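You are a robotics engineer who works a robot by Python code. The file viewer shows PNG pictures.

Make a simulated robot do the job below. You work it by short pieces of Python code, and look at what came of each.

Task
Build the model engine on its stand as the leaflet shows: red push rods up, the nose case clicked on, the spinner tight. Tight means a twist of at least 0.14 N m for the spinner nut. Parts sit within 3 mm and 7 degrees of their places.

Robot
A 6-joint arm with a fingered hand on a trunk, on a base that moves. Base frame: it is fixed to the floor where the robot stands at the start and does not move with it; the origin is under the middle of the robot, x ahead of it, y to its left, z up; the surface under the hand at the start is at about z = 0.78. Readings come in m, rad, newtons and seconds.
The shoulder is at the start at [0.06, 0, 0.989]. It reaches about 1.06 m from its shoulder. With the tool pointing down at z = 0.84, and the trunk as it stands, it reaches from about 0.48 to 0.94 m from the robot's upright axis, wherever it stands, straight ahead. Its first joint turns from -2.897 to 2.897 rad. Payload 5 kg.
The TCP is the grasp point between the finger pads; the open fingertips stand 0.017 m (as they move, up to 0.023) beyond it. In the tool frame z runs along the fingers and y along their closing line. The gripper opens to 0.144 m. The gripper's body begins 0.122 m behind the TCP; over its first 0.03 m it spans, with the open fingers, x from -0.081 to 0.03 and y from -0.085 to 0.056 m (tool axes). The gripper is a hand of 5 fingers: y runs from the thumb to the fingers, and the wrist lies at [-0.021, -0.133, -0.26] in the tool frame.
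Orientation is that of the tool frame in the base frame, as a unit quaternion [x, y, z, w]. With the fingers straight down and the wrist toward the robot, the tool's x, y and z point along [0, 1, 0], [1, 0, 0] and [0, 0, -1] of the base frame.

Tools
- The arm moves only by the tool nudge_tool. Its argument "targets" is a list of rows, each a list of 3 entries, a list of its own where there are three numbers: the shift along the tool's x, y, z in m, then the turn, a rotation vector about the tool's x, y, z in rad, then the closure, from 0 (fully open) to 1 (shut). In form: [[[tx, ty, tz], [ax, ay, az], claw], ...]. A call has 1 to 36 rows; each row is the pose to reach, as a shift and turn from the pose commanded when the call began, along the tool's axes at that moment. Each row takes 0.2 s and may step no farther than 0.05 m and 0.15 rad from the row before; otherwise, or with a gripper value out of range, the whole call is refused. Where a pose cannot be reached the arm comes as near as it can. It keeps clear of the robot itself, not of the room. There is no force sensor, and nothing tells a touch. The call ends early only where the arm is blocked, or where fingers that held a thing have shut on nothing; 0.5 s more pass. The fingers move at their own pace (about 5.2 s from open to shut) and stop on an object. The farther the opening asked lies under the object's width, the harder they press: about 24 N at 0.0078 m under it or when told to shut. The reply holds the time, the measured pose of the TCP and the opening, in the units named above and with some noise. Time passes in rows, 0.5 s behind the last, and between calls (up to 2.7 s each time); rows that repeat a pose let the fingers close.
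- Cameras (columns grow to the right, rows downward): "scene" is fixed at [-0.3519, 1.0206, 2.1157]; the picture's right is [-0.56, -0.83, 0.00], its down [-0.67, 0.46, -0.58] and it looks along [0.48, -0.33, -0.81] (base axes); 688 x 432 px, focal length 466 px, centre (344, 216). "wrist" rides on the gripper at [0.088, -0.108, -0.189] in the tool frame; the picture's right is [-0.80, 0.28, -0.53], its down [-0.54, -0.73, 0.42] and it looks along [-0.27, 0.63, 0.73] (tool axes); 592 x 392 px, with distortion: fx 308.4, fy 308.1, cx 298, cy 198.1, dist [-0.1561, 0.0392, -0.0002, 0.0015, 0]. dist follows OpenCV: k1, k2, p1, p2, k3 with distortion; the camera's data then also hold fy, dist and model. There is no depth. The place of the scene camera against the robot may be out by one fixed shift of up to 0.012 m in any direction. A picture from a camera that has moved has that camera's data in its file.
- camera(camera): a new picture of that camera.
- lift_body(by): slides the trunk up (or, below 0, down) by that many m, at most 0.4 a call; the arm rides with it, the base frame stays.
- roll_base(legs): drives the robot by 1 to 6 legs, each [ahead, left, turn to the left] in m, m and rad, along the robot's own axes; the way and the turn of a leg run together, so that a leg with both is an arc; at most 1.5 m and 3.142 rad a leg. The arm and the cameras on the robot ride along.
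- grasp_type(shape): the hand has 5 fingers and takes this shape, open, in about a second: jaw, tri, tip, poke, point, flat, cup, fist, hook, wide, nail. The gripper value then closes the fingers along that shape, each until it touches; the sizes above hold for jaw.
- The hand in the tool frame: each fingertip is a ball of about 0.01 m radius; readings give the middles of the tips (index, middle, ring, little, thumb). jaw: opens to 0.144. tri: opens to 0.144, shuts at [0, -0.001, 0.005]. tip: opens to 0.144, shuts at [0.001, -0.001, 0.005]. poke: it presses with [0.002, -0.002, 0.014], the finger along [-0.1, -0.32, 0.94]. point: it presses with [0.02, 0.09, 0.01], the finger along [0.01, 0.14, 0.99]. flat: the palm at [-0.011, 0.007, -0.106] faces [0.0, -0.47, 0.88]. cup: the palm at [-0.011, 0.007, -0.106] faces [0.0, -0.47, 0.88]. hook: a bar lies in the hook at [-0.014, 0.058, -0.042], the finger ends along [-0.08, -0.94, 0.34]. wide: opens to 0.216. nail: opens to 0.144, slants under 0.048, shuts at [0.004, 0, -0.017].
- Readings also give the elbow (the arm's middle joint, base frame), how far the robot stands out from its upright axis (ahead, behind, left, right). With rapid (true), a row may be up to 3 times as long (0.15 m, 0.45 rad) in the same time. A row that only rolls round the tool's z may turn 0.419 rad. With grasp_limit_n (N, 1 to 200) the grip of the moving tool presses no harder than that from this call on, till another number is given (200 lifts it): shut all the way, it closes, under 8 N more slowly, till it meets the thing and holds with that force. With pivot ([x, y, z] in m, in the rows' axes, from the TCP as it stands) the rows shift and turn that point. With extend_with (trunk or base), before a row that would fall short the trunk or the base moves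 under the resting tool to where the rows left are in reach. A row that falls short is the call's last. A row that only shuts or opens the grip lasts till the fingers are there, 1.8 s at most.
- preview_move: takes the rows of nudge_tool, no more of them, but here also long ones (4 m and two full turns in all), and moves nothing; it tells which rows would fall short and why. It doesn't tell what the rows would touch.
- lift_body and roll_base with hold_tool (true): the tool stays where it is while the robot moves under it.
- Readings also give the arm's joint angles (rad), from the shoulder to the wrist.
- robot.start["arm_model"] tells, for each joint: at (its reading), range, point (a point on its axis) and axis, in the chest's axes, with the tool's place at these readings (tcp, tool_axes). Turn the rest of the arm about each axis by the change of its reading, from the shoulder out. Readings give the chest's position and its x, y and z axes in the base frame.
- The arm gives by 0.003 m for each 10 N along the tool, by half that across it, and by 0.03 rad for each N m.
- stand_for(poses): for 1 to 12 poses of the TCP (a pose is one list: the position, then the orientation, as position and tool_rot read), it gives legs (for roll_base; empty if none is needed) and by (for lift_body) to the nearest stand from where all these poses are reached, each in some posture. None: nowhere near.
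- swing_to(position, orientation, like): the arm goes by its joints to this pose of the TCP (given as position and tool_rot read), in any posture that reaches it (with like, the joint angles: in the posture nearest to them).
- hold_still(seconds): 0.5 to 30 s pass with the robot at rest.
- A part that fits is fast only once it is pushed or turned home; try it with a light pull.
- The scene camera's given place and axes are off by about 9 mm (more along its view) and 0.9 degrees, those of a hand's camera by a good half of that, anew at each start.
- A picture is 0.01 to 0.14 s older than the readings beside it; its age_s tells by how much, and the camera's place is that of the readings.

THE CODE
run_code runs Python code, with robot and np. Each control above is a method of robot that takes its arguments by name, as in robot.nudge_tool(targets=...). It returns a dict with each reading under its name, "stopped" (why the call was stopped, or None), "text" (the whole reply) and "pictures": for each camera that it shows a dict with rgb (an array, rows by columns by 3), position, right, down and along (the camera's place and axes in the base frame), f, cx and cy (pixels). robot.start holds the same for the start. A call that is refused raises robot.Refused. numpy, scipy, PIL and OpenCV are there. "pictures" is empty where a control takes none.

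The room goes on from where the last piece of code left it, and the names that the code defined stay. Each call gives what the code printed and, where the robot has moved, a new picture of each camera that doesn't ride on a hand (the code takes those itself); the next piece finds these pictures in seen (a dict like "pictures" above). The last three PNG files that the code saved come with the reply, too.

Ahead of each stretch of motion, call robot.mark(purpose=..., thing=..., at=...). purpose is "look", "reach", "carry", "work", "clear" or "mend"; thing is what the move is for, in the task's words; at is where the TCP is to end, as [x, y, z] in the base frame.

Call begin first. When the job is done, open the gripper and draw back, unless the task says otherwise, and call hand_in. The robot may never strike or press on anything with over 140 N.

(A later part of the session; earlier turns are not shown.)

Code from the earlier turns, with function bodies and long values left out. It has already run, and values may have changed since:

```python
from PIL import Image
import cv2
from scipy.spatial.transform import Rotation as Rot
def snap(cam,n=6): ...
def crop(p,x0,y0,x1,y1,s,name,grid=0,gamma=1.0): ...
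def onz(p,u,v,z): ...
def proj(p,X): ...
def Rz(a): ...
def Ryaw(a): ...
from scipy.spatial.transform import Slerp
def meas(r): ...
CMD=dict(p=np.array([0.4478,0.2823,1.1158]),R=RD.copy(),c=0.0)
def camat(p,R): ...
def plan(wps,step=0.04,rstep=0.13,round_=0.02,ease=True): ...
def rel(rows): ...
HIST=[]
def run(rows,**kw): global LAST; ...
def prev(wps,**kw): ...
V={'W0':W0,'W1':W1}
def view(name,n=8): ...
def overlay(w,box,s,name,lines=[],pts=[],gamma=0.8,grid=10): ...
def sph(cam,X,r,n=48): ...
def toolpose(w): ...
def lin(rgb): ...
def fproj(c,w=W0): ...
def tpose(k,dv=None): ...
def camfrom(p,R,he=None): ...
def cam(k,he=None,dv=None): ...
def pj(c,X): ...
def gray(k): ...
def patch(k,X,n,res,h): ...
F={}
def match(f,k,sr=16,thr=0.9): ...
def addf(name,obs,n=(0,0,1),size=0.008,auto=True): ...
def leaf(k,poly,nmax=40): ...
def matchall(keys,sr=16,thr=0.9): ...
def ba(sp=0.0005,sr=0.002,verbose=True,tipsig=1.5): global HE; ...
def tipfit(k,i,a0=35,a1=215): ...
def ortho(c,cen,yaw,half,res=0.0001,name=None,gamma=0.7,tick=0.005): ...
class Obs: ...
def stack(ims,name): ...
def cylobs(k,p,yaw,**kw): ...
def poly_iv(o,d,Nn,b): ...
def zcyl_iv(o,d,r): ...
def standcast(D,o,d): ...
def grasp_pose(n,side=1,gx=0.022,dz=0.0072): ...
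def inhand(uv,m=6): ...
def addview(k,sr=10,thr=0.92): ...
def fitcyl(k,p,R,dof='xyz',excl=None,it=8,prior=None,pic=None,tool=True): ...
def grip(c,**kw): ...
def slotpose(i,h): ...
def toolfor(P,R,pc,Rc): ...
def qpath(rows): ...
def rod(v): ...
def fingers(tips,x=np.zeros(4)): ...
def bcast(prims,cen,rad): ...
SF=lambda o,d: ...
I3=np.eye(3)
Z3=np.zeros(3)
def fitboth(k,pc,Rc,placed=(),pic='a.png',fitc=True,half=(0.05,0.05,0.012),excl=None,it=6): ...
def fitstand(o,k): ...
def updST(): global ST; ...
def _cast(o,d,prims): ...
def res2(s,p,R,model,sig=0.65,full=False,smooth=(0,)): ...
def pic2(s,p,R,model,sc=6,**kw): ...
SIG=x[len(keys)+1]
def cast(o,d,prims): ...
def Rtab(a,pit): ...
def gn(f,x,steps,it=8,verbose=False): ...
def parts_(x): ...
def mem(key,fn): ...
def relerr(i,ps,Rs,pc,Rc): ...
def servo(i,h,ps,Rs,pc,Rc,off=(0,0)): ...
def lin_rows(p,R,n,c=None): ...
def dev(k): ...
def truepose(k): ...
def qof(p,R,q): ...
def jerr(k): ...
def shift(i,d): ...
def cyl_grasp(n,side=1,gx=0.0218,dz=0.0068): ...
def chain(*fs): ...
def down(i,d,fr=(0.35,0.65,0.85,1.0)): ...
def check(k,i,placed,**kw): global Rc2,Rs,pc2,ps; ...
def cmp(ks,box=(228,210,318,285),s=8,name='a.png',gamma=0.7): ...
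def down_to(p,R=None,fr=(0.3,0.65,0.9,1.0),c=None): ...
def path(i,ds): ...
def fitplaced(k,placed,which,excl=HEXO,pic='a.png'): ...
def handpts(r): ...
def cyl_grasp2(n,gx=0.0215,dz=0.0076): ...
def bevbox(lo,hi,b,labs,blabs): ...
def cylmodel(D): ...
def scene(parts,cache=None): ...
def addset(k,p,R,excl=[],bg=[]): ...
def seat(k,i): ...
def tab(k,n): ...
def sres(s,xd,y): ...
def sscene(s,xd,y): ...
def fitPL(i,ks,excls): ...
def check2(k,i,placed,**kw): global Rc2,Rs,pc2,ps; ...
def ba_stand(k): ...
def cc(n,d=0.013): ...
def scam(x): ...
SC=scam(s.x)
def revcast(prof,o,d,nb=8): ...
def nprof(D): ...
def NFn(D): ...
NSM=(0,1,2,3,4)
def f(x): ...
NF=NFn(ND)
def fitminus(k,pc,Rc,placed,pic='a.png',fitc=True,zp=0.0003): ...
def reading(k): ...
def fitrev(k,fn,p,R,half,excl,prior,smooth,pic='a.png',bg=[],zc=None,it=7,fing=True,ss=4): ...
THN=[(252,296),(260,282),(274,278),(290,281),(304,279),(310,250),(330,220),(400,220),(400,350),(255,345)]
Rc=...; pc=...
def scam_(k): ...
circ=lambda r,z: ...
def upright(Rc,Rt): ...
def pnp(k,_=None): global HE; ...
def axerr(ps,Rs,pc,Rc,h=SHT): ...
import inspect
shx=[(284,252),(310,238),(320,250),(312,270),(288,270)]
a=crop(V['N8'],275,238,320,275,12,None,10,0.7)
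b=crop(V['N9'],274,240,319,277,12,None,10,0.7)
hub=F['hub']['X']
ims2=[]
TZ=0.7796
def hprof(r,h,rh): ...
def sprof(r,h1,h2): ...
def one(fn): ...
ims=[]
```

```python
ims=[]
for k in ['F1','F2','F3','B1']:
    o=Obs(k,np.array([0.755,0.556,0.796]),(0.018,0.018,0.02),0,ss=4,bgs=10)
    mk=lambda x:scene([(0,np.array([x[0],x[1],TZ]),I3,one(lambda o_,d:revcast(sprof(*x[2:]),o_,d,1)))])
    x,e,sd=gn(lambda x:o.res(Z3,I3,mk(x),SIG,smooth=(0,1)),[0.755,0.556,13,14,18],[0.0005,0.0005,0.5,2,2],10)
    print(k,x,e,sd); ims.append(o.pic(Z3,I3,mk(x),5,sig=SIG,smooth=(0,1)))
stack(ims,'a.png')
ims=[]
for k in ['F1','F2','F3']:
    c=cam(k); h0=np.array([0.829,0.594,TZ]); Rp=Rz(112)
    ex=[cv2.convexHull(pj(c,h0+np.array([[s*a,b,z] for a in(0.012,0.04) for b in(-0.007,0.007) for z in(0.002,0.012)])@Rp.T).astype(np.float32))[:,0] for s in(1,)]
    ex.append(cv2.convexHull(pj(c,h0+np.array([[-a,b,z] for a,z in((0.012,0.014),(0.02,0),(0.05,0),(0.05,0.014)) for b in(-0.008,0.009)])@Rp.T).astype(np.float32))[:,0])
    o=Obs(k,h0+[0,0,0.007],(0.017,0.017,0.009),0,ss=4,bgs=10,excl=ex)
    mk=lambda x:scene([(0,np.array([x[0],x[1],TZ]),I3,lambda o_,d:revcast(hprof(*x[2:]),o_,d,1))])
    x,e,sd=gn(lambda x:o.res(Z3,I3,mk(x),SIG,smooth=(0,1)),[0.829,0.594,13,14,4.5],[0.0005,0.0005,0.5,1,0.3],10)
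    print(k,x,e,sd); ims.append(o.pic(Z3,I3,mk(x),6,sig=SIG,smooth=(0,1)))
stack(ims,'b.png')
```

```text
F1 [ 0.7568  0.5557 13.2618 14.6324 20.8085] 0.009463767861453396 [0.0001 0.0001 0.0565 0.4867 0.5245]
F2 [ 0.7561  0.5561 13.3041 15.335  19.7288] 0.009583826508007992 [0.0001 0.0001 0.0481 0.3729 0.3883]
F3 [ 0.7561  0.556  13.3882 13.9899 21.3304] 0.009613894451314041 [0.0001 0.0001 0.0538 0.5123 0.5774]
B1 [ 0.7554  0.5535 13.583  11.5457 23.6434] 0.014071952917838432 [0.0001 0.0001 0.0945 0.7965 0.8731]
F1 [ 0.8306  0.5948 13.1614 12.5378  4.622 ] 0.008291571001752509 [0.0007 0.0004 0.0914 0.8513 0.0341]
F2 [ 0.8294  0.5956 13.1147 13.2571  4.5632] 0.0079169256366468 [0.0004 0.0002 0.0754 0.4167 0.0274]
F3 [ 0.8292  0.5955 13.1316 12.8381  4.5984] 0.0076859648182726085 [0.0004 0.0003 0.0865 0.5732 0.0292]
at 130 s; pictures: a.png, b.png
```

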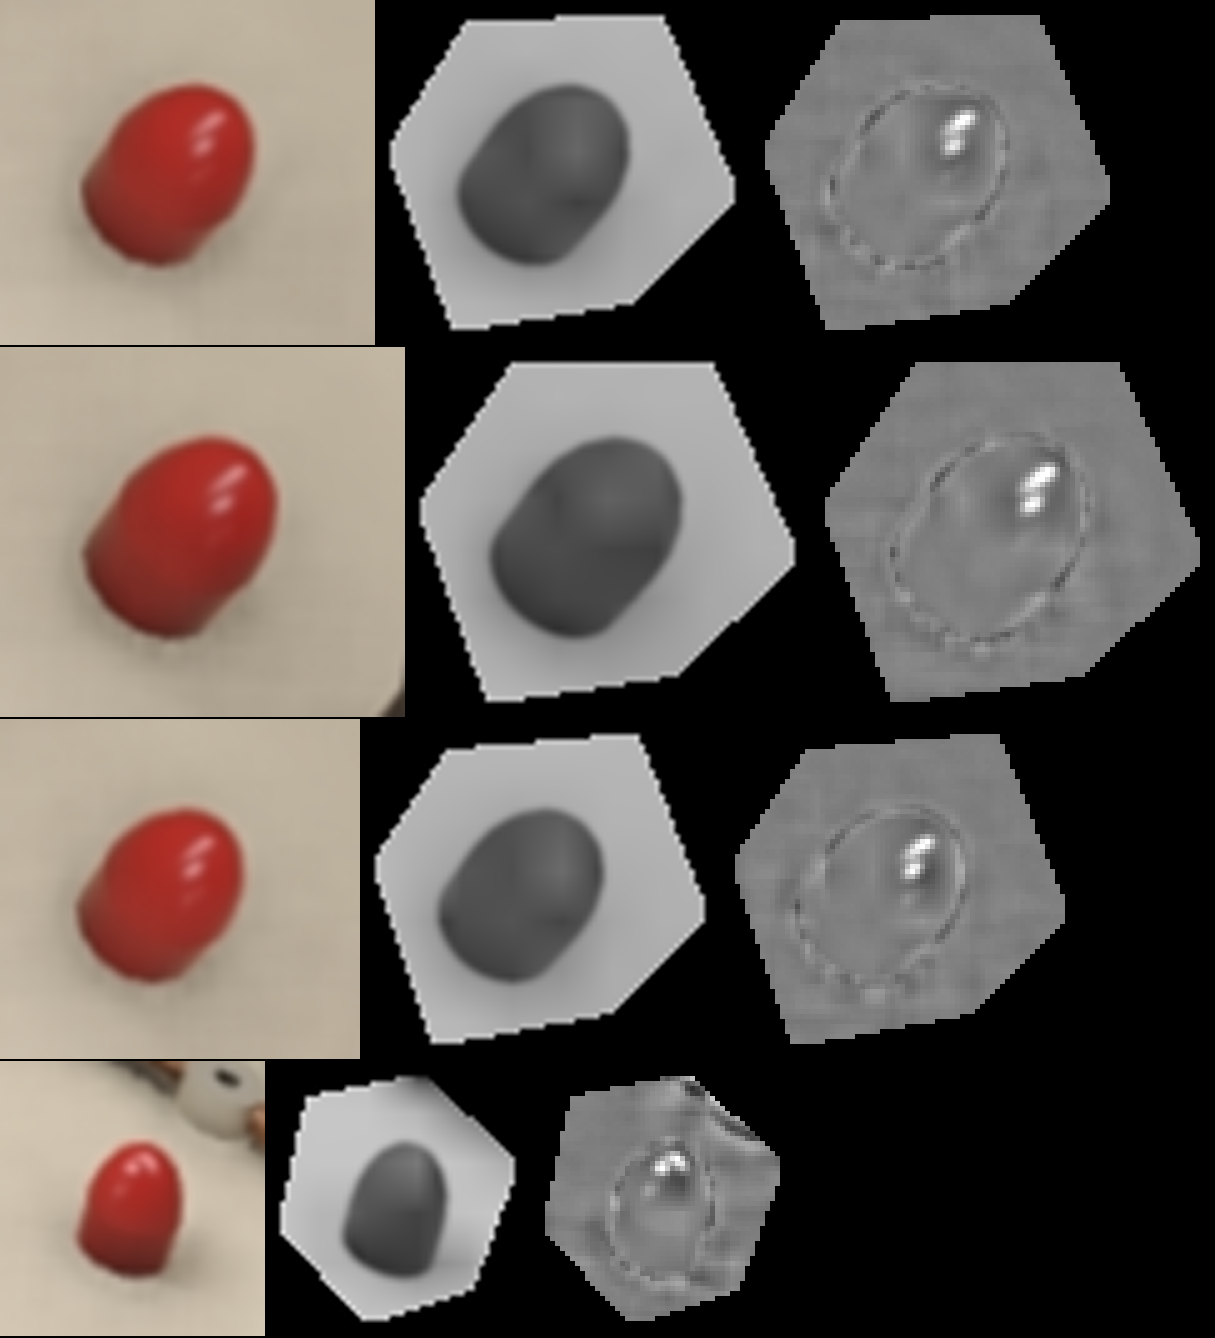

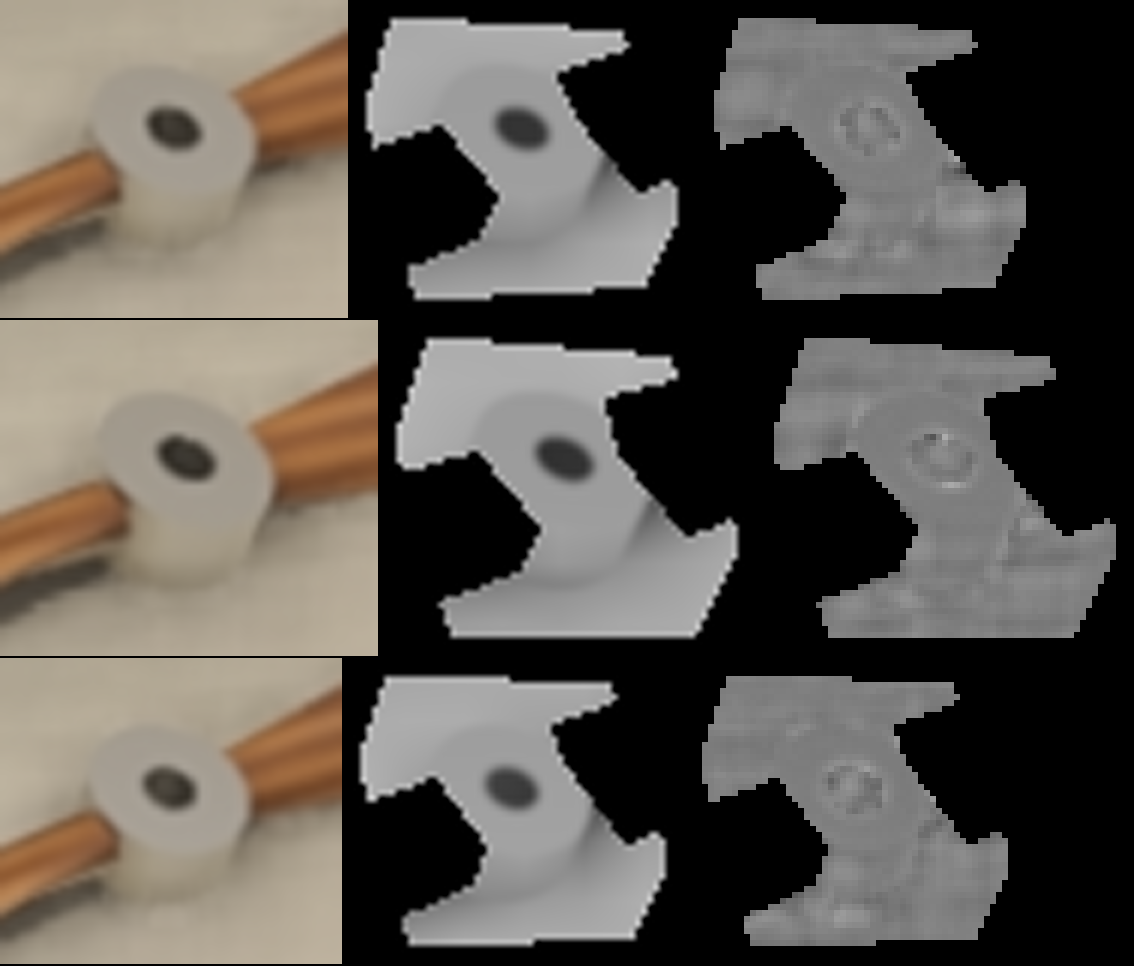

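```python
tc=camfrom(Z3,I3)
# side view of hand on plane x=const
def side(k,x,name=None):
    c=dict(tc); c['rgb']=V[k]['rgb']; R=np.array([[0,1,0],[0,0,-1],[-1,0,0]],float).T
    return ortho(c,[x,0.02,-0.04],R,(0.08,0.07),0.00025,name,0.6,0.01)
for k in ['N9','N1','F1']: print(k,V[k]['cmd']['c'],V[k]['r']['fingertips'])
stack([np.hstack([side('N9',0.015),side('F1',0.015)])],'a.png')
stack([np.hstack([crop(V['W0'],0,0,592,392,1,None,50,0.8),crop(V['H2'],0,0,592,392,1,None,50,0.8)]),np.hstack([crop(V['F1'],0,0,592,392,1,None,50,0.8),crop(V['N4'],0,0,592,392,1,None,50,0.8)])],'b.png')
```

```text
N9 1.0 [[0.0123, 0.0234, 0.0056], [-0.012, 0.024, 0.0049], [-0.035, -0.0076, -0.0889], [-0.0525, -0.0104, -0.0968], [0.0004, -0.0331, 0.0045]]
N1 0.58 [[0.0114, 0.04, 0.0058], [-0.0114, 0.041, 0.007], [-0.0344, -0.0103, -0.079], [-0.0514, -0.0111, -0.0887], [-0.0003, -0.0418, 0.0038]]
F1 0.7 [[0.0114, 0.0312, 0.0063], [-0.0127, 0.0323, 0.0067], [-0.0347, -0.0096, -0.0786], [-0.0512, -0.0109, -0.0885], [-0.0001, -0.0313, 0.0039]]
at 130 s; pictures: a.png, b.png
```

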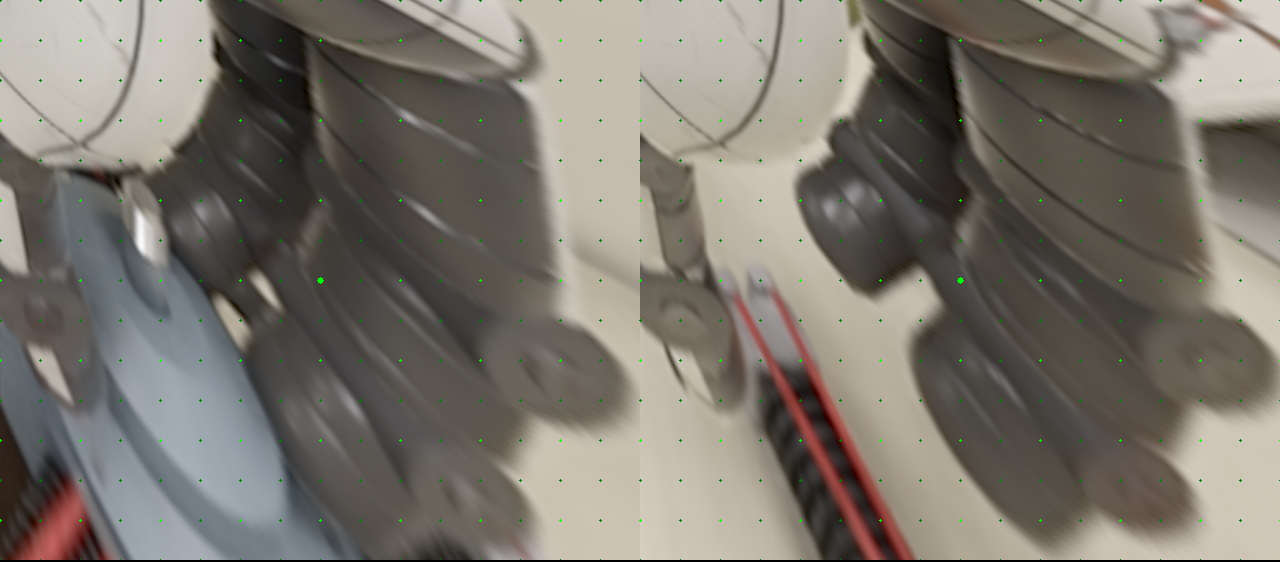

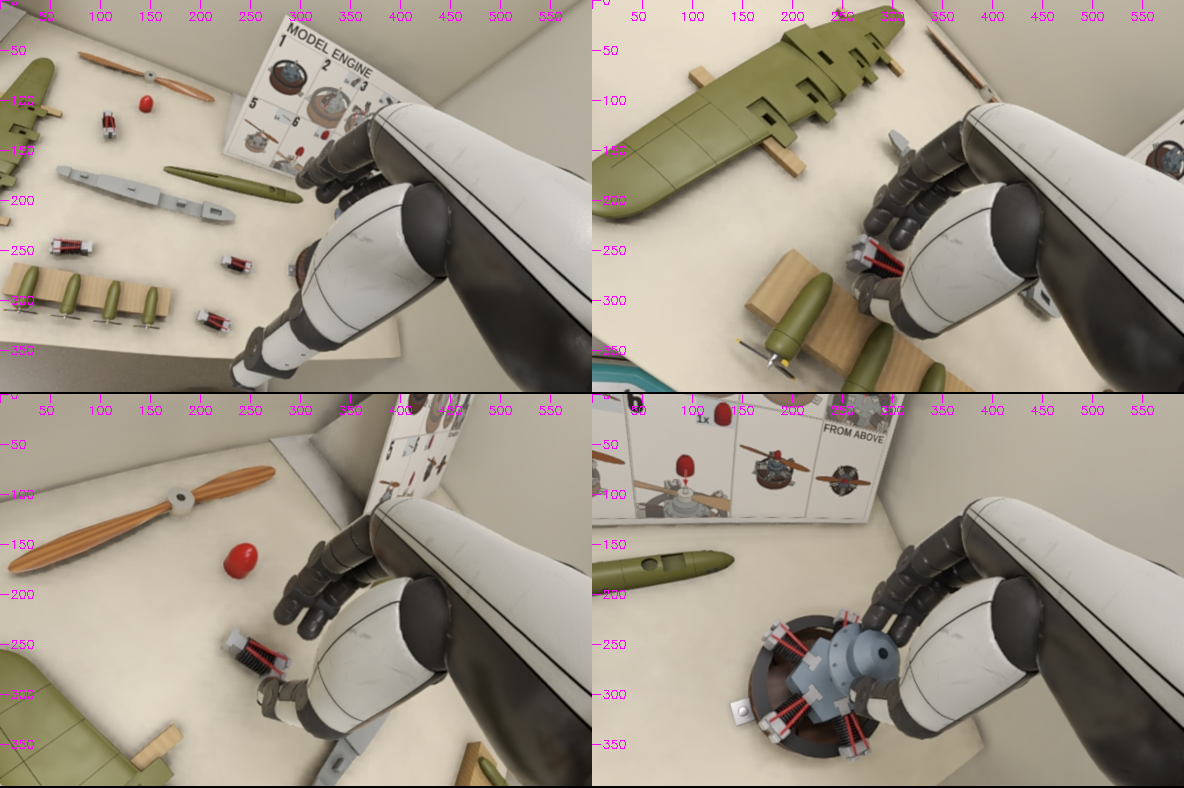

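```python
a=np.radians(19.5); Nn=np.array([np.cos(a),np.sin(a),0]); Tt=np.array([-np.sin(a),np.cos(a),0])
Rw=np.array([-Nn,[0,0,1],Tt]).T
ims=[]
sc=dict(SC); sc['rgb']=snap('scene',8)['rgb']
def orth2(c,cen,R,half,res,scn=False):
    gx=np.arange(-half[0],half[0],res);gy=np.arange(-half[1],half[1],res); G=np.array(cen)+gx[None,:,None]*R[:,0]-gy[:,None,None]*R[:,1]
    uv=(proj(c,G.reshape(-1,3)).reshape(G.shape[:2]+(2,)) if scn else pj(c,G)).astype(np.float32)
    return cv2.remap(c['rgb'].astype(np.float32),uv[...,0],uv[...,1],cv2.INTER_CUBIC)
cen=1.05*Nn-0.379*Tt+[0,0,1.0]
for k in ['sc']+list(V):
    c=sc if k=='sc' else cam(k)
    if k!='sc':
        ok=[ (lambda uv:0<uv[0]<590 and 3<uv[1]<390 and not inhand(uv) and (X-c['position'])@c['along']>0.1)(pj(c,X)) for X in [cen+[0,0,z] for z in np.arange(-0.2,0.2,0.02)]]
        if sum(ok)<5 or k[1] not in '014': continue
    im=orth2(c,cen,Rw,(0.06,0.23),0.001,k=='sc'); g=im.mean(2); m=np.median(g[g>60]); im=np.ascontiguousarray(np.clip((im-m)*3+128,0,255).astype(np.uint8))
    im[::10,60]=(0,255,0); cv2.putText(im,k,(5,15),0,0.5,(255,0,255),1); ims.append(im)
    d=c['position']-cen; print(k,round(d@Nn,2),round(d@Tt,2))
stack([np.hstack(ims[i:i+12]) for i in range(0,len(ims),12)],'a.png')
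for k,pts in [('F1',[(62,93.5),(160,68.8),(260,47.8)])]:
    for u,v in pts: X=onz(cam(k),u,v,TZ); print(X,X@Nn,X@Tt)
crop(sc,0,130,300,350,4,'b.png',20)
```

```text
sc -1.04 1.46
W0 -0.61 0.61
W1 -0.61 0.61
A1 -0.56 0.41
B1 -0.53 0.51
D1 -0.63 0.55
E1 -0.53 0.26
E4 -0.53 0.27
N1 -0.29 0.28
[0.8516 0.6929 0.7796] 1.03403850153605 0.3688820975529854
[0.886  0.6001 0.7796] 1.0355073630429288 0.2699578860933746
[0.9415 0.4534 0.7796] 1.0387937346313678 0.11309418817279758
at 130 s; pictures: a.png, b.png
```

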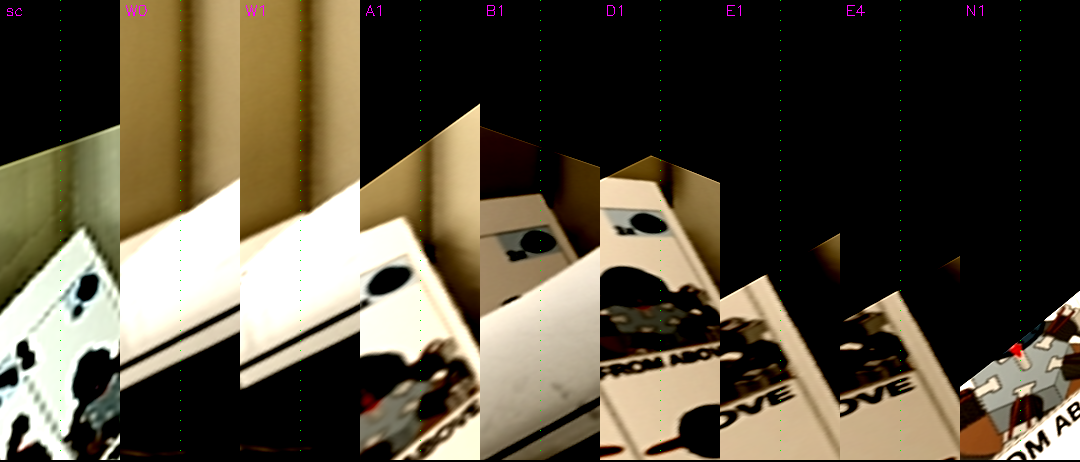

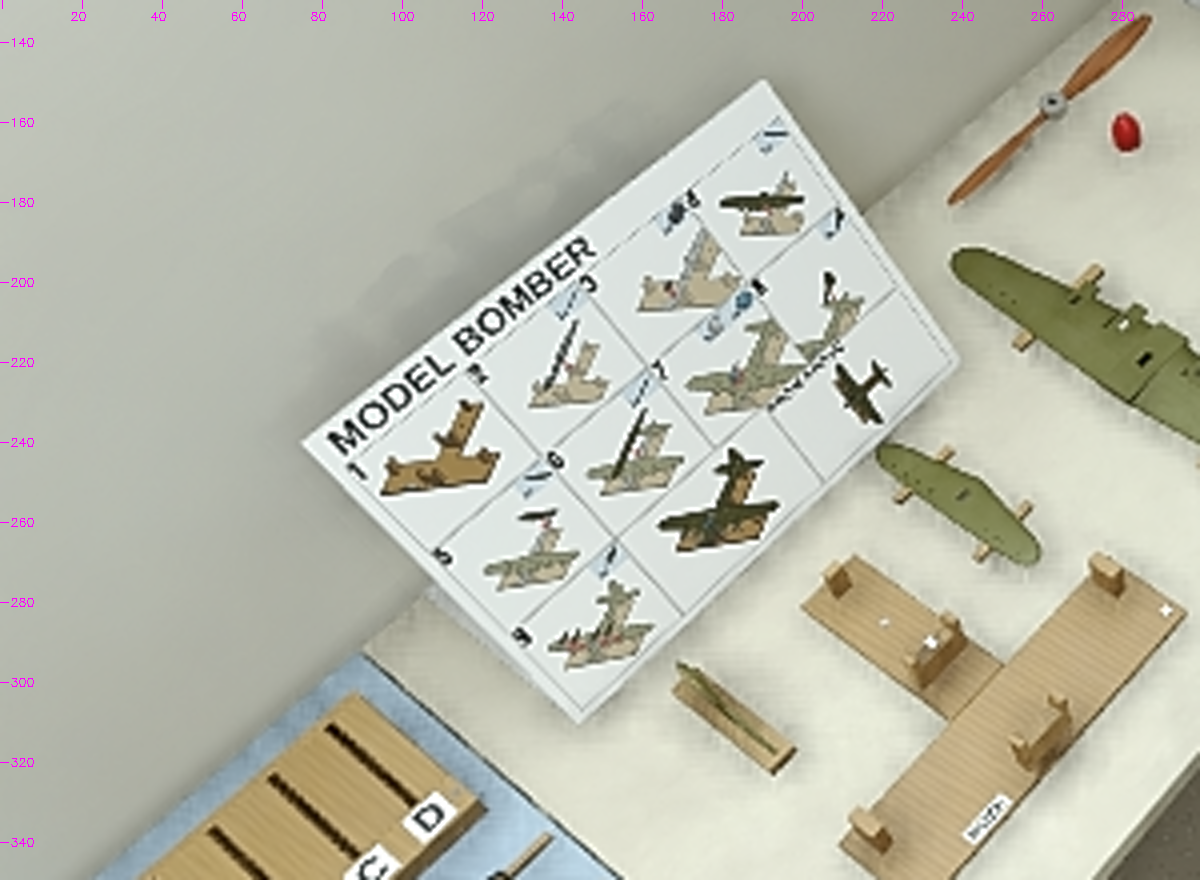

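```python
ks=['W0','N1','F1','H2']
for k in ks: print(k,V[k].get('r',robot.start)['fingertips'])
ims=[crop(V[k],255,95,415,260,4,None,10,0.5) for k in ks]
stack([np.hstack(ims[:2]),np.hstack(ims[2:])],'a.png')
print({k:round(V[k]['r']['fingertips'][0][1],4) for k in V if 'r' in V[k]})
crop(sc,370,40,470,150,10,'b.png',10,0.6)
s0=robot.start['pictures']['scene']; crop(s0,300,30,460,170,7,'c.png',10,0.6);
```

```text
W0 [[0.0095, 0.0809, 0.0044], [-0.0164, 0.0816, 0.0052], [-0.0391, 0.083, -0.0006], [-0.0616, 0.08, -0.0255], [-0.0002, -0.0829, 0.0033]]
N1 [[0.0114, 0.04, 0.0058], [-0.0114, 0.041, 0.007], [-0.0344, -0.0103, -0.079], [-0.0514, -0.0111, -0.0887], [-0.0003, -0.0418, 0.0038]]
F1 [[0.0114, 0.0312, 0.0063], [-0.0127, 0.0323, 0.0067], [-0.0347, -0.0096, -0.0786], [-0.0512, -0.0109, -0.0885], [-0.0001, -0.0313, 0.0039]]
H2 [[0.012, 0.0271, 0.0052], [-0.0119, 0.027, 0.0057], [-0.0354, -0.0104, -0.0782], [-0.0509, -0.0123, -0.0872], [0.0001, -0.0244, 0.0026]]
{'W0': 0.0809, 'W1': 0.0809, 'A1': 0.0641, 'B1': 0.0367, 'B2': 0.032, 'B3': 0.0199, 'C1': 0.0199, 'C2': 0.0199, 'C3': 0.0199, 'C4': 0.0199, 'C5': 0.0199, 'C6': 0.0199, 'C7': 0.0309, 'D1': 0.0309, 'D2': 0.02, 'E1': 0.02, 'E2': 0.02, 'E3': 0.02, 'E4': 0.02, 'E5': 0.0312, 'F1': 0.0312, 'F2': 0.0151, 'F3': 0.0151, 'G1': 0.0157, 'G2': 0.0157, 'G3': 0.0157, 'G4': 0.0157, 'G5': 0.0157, 'G6': 0.0157, 'G7': 0.0325, 'H1': 0.0271, 'H2': 0.0271, 'H3': 0.0203, 'H4': 0.0199, 'I1': 0.0197, 'I2': 0.0197, 'I3': 0.0197, 'I4': 0.0197, 'I5': 0.0197, 'I6': 0.0332, 'J1': 0.0277, 'J2': 0.0173, 'J3': 0.0173, 'K1': 0.0171, 'K2': 0.0171, 'K3': 0.0171, 'K4': 0.0171, 'K5': 0.0179, 'N1': 0.04, 'N2': 0.0224, 'N3': 0.0229, 'N4': 0.0229, 'N5': 0.0229, 'N6': 0.0229, 'N7': 0.0229, 'N8': 0.0222, 'N9': 0.0234}
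at 130 s; pictures: a.png, b.png, c.png
```

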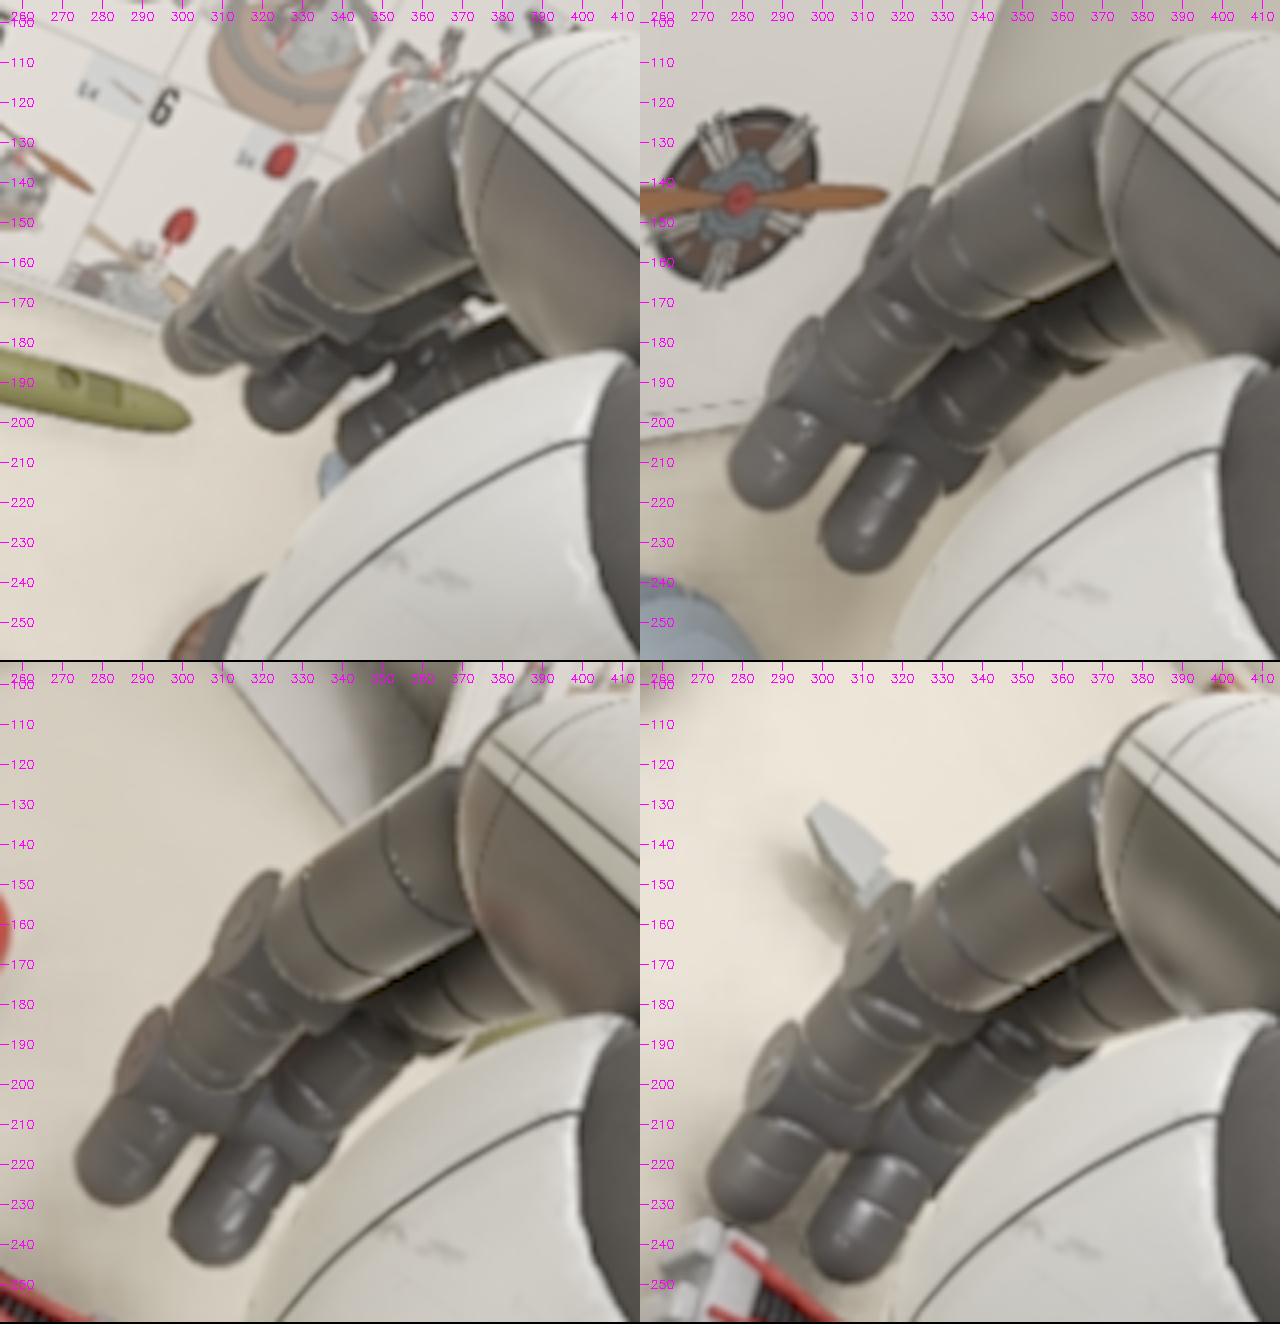

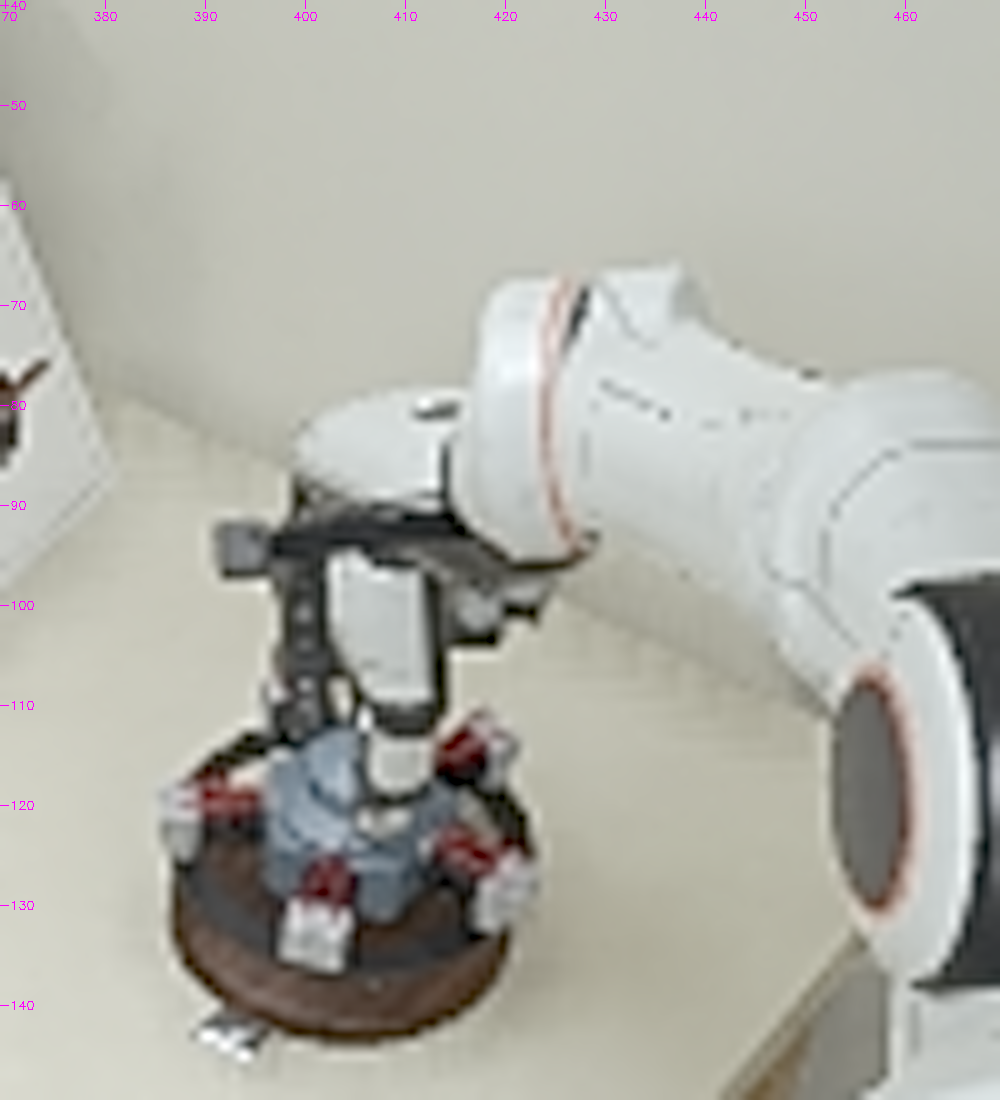

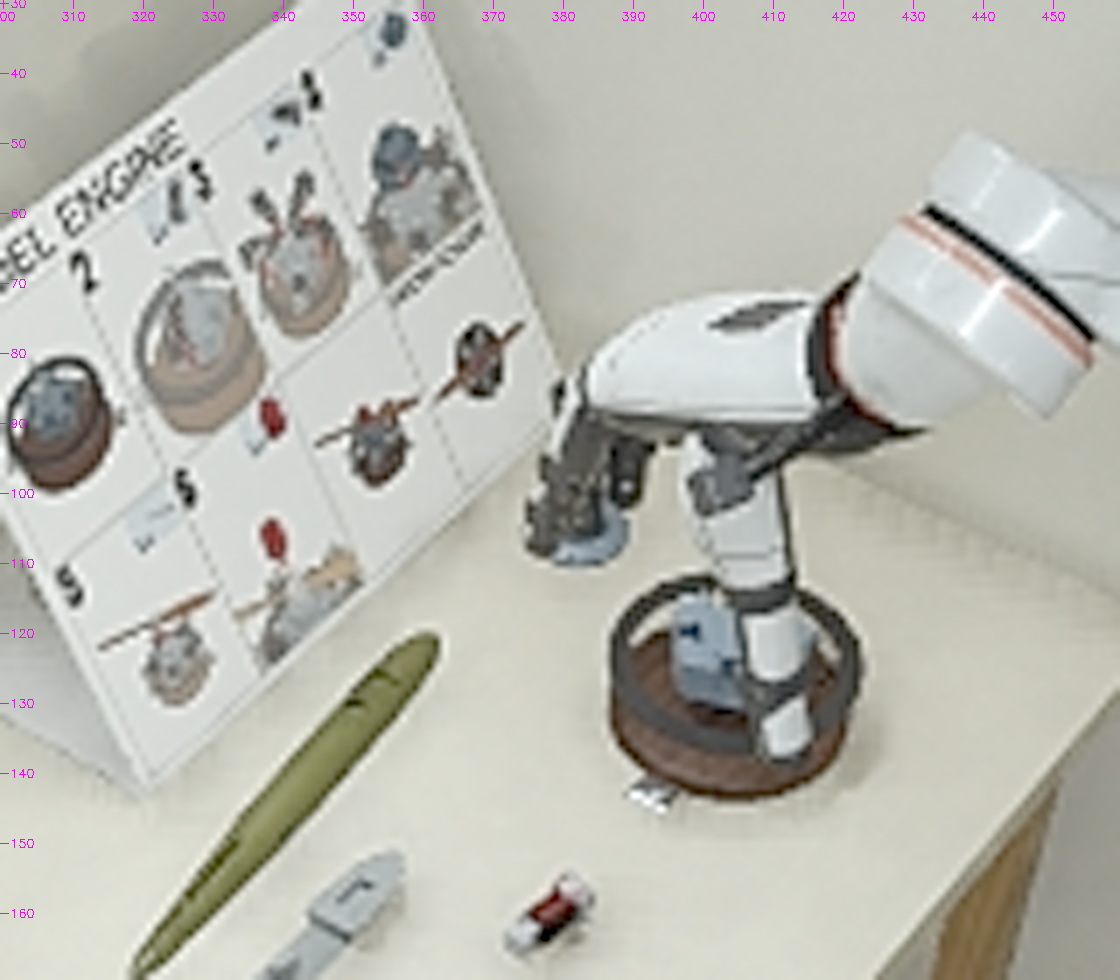

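```python
HUB=np.array([0.829,0.5955,TZ]); SPN=np.array([0.7561,0.556,TZ])
for h in HIST:
    if h[0]['p'][2]<0.803: print(np.round(h[0]['p'][2],4),h[0]['c'],h[1]['position'][2],[t[2] for t in h[1]['fingertips']])
print([ (j['range']) for j in robot.start['arm_model']['joints']] if 'joints' in robot.start['arm_model'] else robot.start['arm_model'])
for yaw,ph in [(45,25),(42,25),(-1,-25)]:
    Rg=Ryaw(yaw)@rod([0,-ph,0])@rod([-2,0,0])
    wps=[(CMD['p']+[0,0,0.09],None,None),([0.70,0.45,0.96],Rg,None),(HUB+[-0.02,-0.01,0.08],Rg,None),(HUB+[0,0,0.017],Rg,None)]
    rows=chain(lambda:plan(wps)); q=qpath(rows); print(yaw,ph,'pick',q[-1],'min',q.min(0),'max',q.max(0))
    rows=chain(lambda:plan(wps),lambda:plan([(HUB+[-0.02,-0.01,0.1],None,None),([0.68,0.5,0.94],None,None),([0.6407,0.058,0.94],None,None),([0.6407,0.058,0.888],None,None)])); q=qpath(rows); print('   place',q[-1],'min',q.min(0),'max',q.max(0))
```

```text
0.7992 0.7 0.7979 [0.0047, 0.0046, -0.0777, -0.0882, 0.0041]
0.7992 1.0 0.7981 [0.0051, 0.0055, -0.0853, -0.0935, 0.0036]
0.7981 0.7 0.7981 [0.0059, 0.0057, -0.0791, -0.0875, 0.0037]
0.7981 1.0 0.7976 [0.0044, 0.0055, -0.0846, -0.0935, 0.0042]
0.7964 1.0 0.7983 [0.0066, 0.0048, -0.0854, -0.0951, 0.0043]
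0.7989 0.77 0.8005 [0.0052, 0.0057, -0.0782, -0.0872, 0.0026]
0.7989 1.0 0.7984 [0.0053, 0.0047, -0.0886, -0.0958, 0.0027]
0.7987 1.0 0.7975 [0.0065, 0.0044, -0.0861, -0.094, 0.004]
{'at': [-0.80564, -0.23195, 0.0, 1.81497, -0.87458, 1.33308, 0.54786], 'range': [[-2.86234, 2.86234], [-1.46608, 2.05949], [0.0, 0.0], [0.03491, 2.56563], [-2.86234, 2.86234], [-2.86234, 2.86234], [-3.00197, 3.00197]], 'point': [[0.0598, -0.0008, -0.1714], [0.0597, -0.001, 0.0003], [0.0428, -0.0186, 0.1035], [0.0297, -0.0325, 0.3535], [0.121, 0.0625, 0.3911], [0.3142, 0.2638, 0.388], [0.3563, 0.2639, 0.332]], 'axis': [[0.0003, 0.001, -1.0], [-0.7213, 0.6926, 0.0005], [0.0, 0.0, 0.0], [-0.7213, 0.6926, 0.0005], [0.6926, 0.7213, -0.0113], [-0.0596, 0.7402, -0.6697], [0.6016, 0.0014, -0.7988]], 'slides': [False, False, False, False, False, False, False], 'tcp': [0.4474, 0.2855, 0.1278], 'tool_axes': [[-0.0004, 1.0, 0.0015], [1.0, 0.0004, -0.0003], [-0.0003, 0.0015, -1.0]]}
45 25 pick [-0.3642  0.8034  0.      1.2859 -0.246   0.3087 -0.5113  0.    ] min [-0.3642  0.0995  0.      1.2859 -0.246   0.3087 -1.0259  0.    ] max [ 0.4558  0.8034  0.      1.8889  0.1178  0.6417 -0.1523  0.    ]
   place [ 0.6187  0.3322  0.      1.7899  0.758   0.8676 -2.4517  0.    ] min [-0.3642  0.0874  0.      1.2859 -0.246   0.3087 -2.4517  0.    ] max [ 0.6187  0.8034  0.      1.97    0.758   0.9252 -0.1523  0.    ]
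42 25 pick [-0.3773  0.8077  0.      1.2784 -0.4114  0.3285 -0.3161  0.    ] min [-0.3773  0.1003  0.      1.2784 -0.4114  0.3285 -0.8544  0.    ] max [ 0.4558  0.8077  0.      1.887  -0.0102  0.6412 -0.1523  0.    ]
   place [ 0.6071  0.3161  0.      1.8125  0.7806  0.8096 -2.3982  0.    ] min [-0.3773  0.0809  0.      1.2784 -0.4114  0.3285 -2.3982  0.    ] max [ 0.6071  0.8077  0.      1.9777  0.7806  0.8672 -0.1523  0.    ]
-1 -25 pick [-0.2288  0.8065  0.      1.3285  0.5443  0.3262 -0.2192  0.    ] min [-0.2288  0.1555  0.      1.3285 -0.1563  0.3262 -0.4888  0.    ] max [ 0.4558  0.8065  0.      1.8177  0.5728  0.6709 -0.1523  0.    ]
   place [ 0.7201  0.5298  0.      1.5433  0.6279  1.1218 -1.3715  0.    ] min [-0.2288  0.1555  0.      1.3285 -0.1563  0.3262 -1.3715  0.    ] max [ 0.7201  0.8065  0.      1.9078  0.733   1.1787 -0.112   0.    ]
at 130 s; pictures: none, as the robot has not moved
```

```python
robot.mark(purpose='clear',thing='nose case',at=[0.64,0.075,0.95])
p0=CMD['p'].copy()
rows=chain(lambda:[(p0,CMD['R'],0.66)],lambda:plan([(np.r_[p0[:2],0.925],None,0.62),([0.64,0.075,0.95],Ryaw(-18),0.62)],step=0.025,round_=0.008))
run(rows,grasp_limit_n=10)
view('N10',8)
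robot.mark(purpose='reach',thing='propeller',at=[0.828,0.594,0.798])
LAST=robot.grasp_type(shape='tip'); print(LAST['text']); CMD['c']=0.0
crop(V['N10'],130,180,380,392,4,'a.png',20,0.8);
```

```text
t 132.4 stopped None pos [0.6383, 0.0769, 0.9511] rot [0.809, 0.588, -0.001, 0.001] w 0.0536 q [0.461, 0.208, 0.0, 1.738, -0.007, 0.648, -0.422]
  rows 7 meas-cmd mm [-1.7  1.9  1.1] deg [-0.16  0.03  0.02]
time_s: 133.3
position: [0.6383, 0.0768, 0.9508]
tool_rot: [0.809, 0.588, -0.002, 0.001]
gripper_width: 0.1435
shape: tip
fingertips: [[0.001, 0.0813, 0.0043], [-0.0134, -0.0058, -0.0622], [-0.035, -0.01, -0.0791], [-0.0506, -0.0119, -0.0881], [-0.0004, -0.0816, 0.0027]]
joint angles: [0.463, 0.209, 0.0, 1.738, -0.005, 0.648, -0.422]
elbow: [0.1502, 0.2767, 1.3281]
trunk travel left (down, up): [-0.398, 0.192]
robot x, y, heading: [-0.0128, 0.3227, 0.001]
stands out: [0.74, 0.319, 0.319, 0.342]
chest position: [-0.0085, 0.324, 0.9891]
chest axes: [[1.0, 0.0008, -0.0009], [-0.0008, 1.0, 0.0002], [0.0009, -0.0002, 1.0]]
at 133 s; pictures: scene, a.png
```

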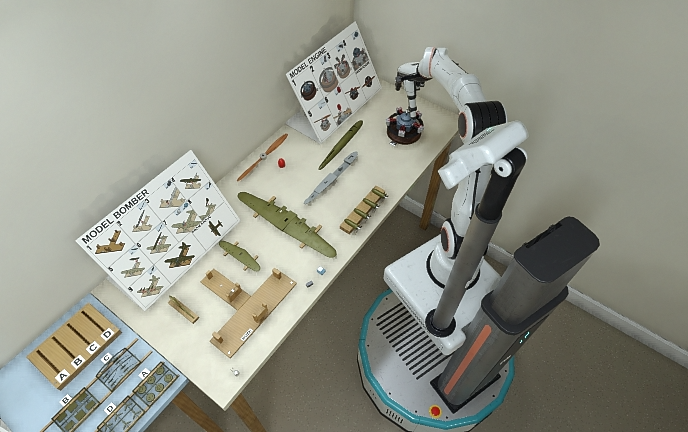

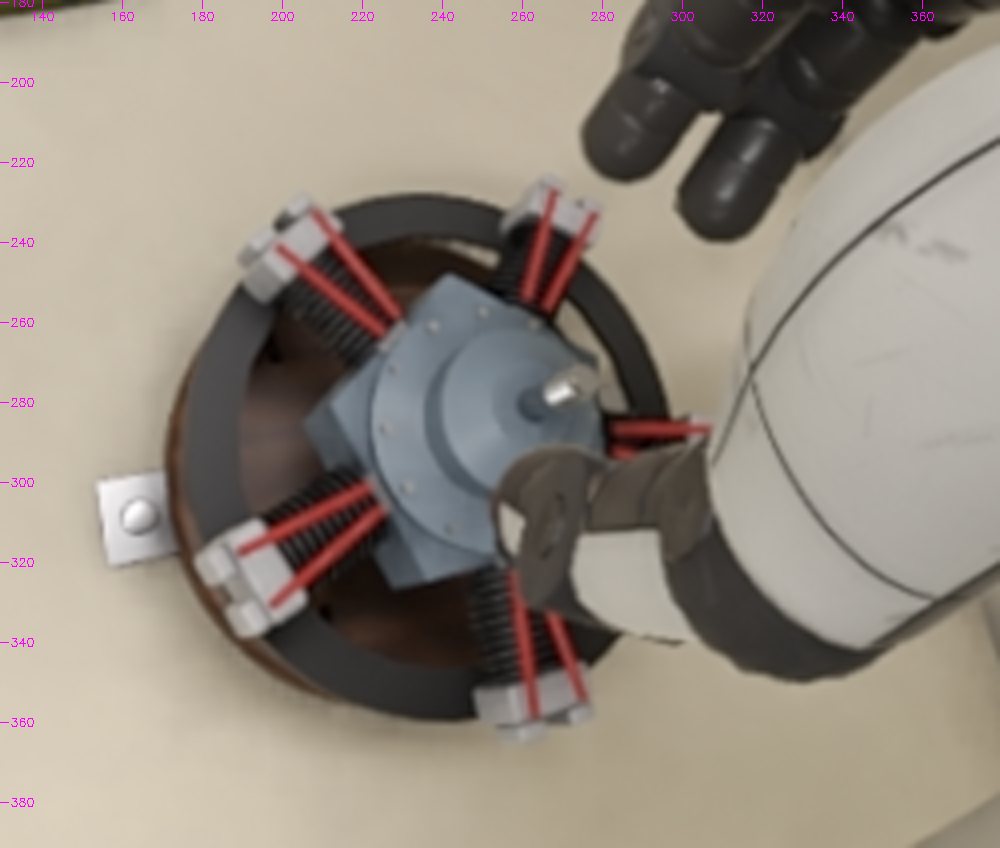

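```python
RG=Ryaw(45)@rod([0,-25,0])@rod([-2,0,0])
pre=HUB-0.014*Nn+[0,0,0.052]
wps=[([0.675,0.44,0.93],Slerp([0,1],Rot.from_matrix([CMD['R'],RG]))(0.8).as_matrix(),0.62),([0.78,0.575,0.875],RG,0.74),(pre,RG,0.74)]
rows=plan(wps,step=0.03,rstep=0.1,round_=0.03); print(len(rows)); print(robot.preview_move(targets=rel(rows))['text'])
run(rows,grasp_limit_n=10)
view('P1',8); reading('P1'); print(LAST['fingertips'])
crop(V['P1'],0,0,592,392,2,'a.png',50,0.8);
sc['rgb']=snap('scene',8)['rgb']; crop(sc,200,60,340,200,7,'b.png',10,0.7);
```

```text
23
every row is in reach
fingertips at the last pose, as now bent (base frame): [[0.872, 0.648, 0.83], [0.799, 0.595, 0.893], [0.805, 0.583, 0.917], [0.811, 0.573, 0.932], [0.759, 0.531, 0.826]]
t 139.0 stopped None pos [0.8133, 0.5913, 0.8336] rot [0.371, 0.904, -0.069, 0.204] w 0.0372 q [-0.361, 0.712, 0.0, 1.34, -0.227, 0.354, -0.553]
  rows 23 meas-cmd mm [-2.5  0.5  2. ] deg [-0.07  0.35 -0.13]
[[-0.0005, 0.0284, 0.0058], [-0.0123, -0.0059, -0.0674], [-0.035, -0.01, -0.0791], [-0.0518, -0.012, -0.0878], [-0.0004, -0.0303, 0.0038]]
at 139 s; pictures: scene, a.png, b.png
```

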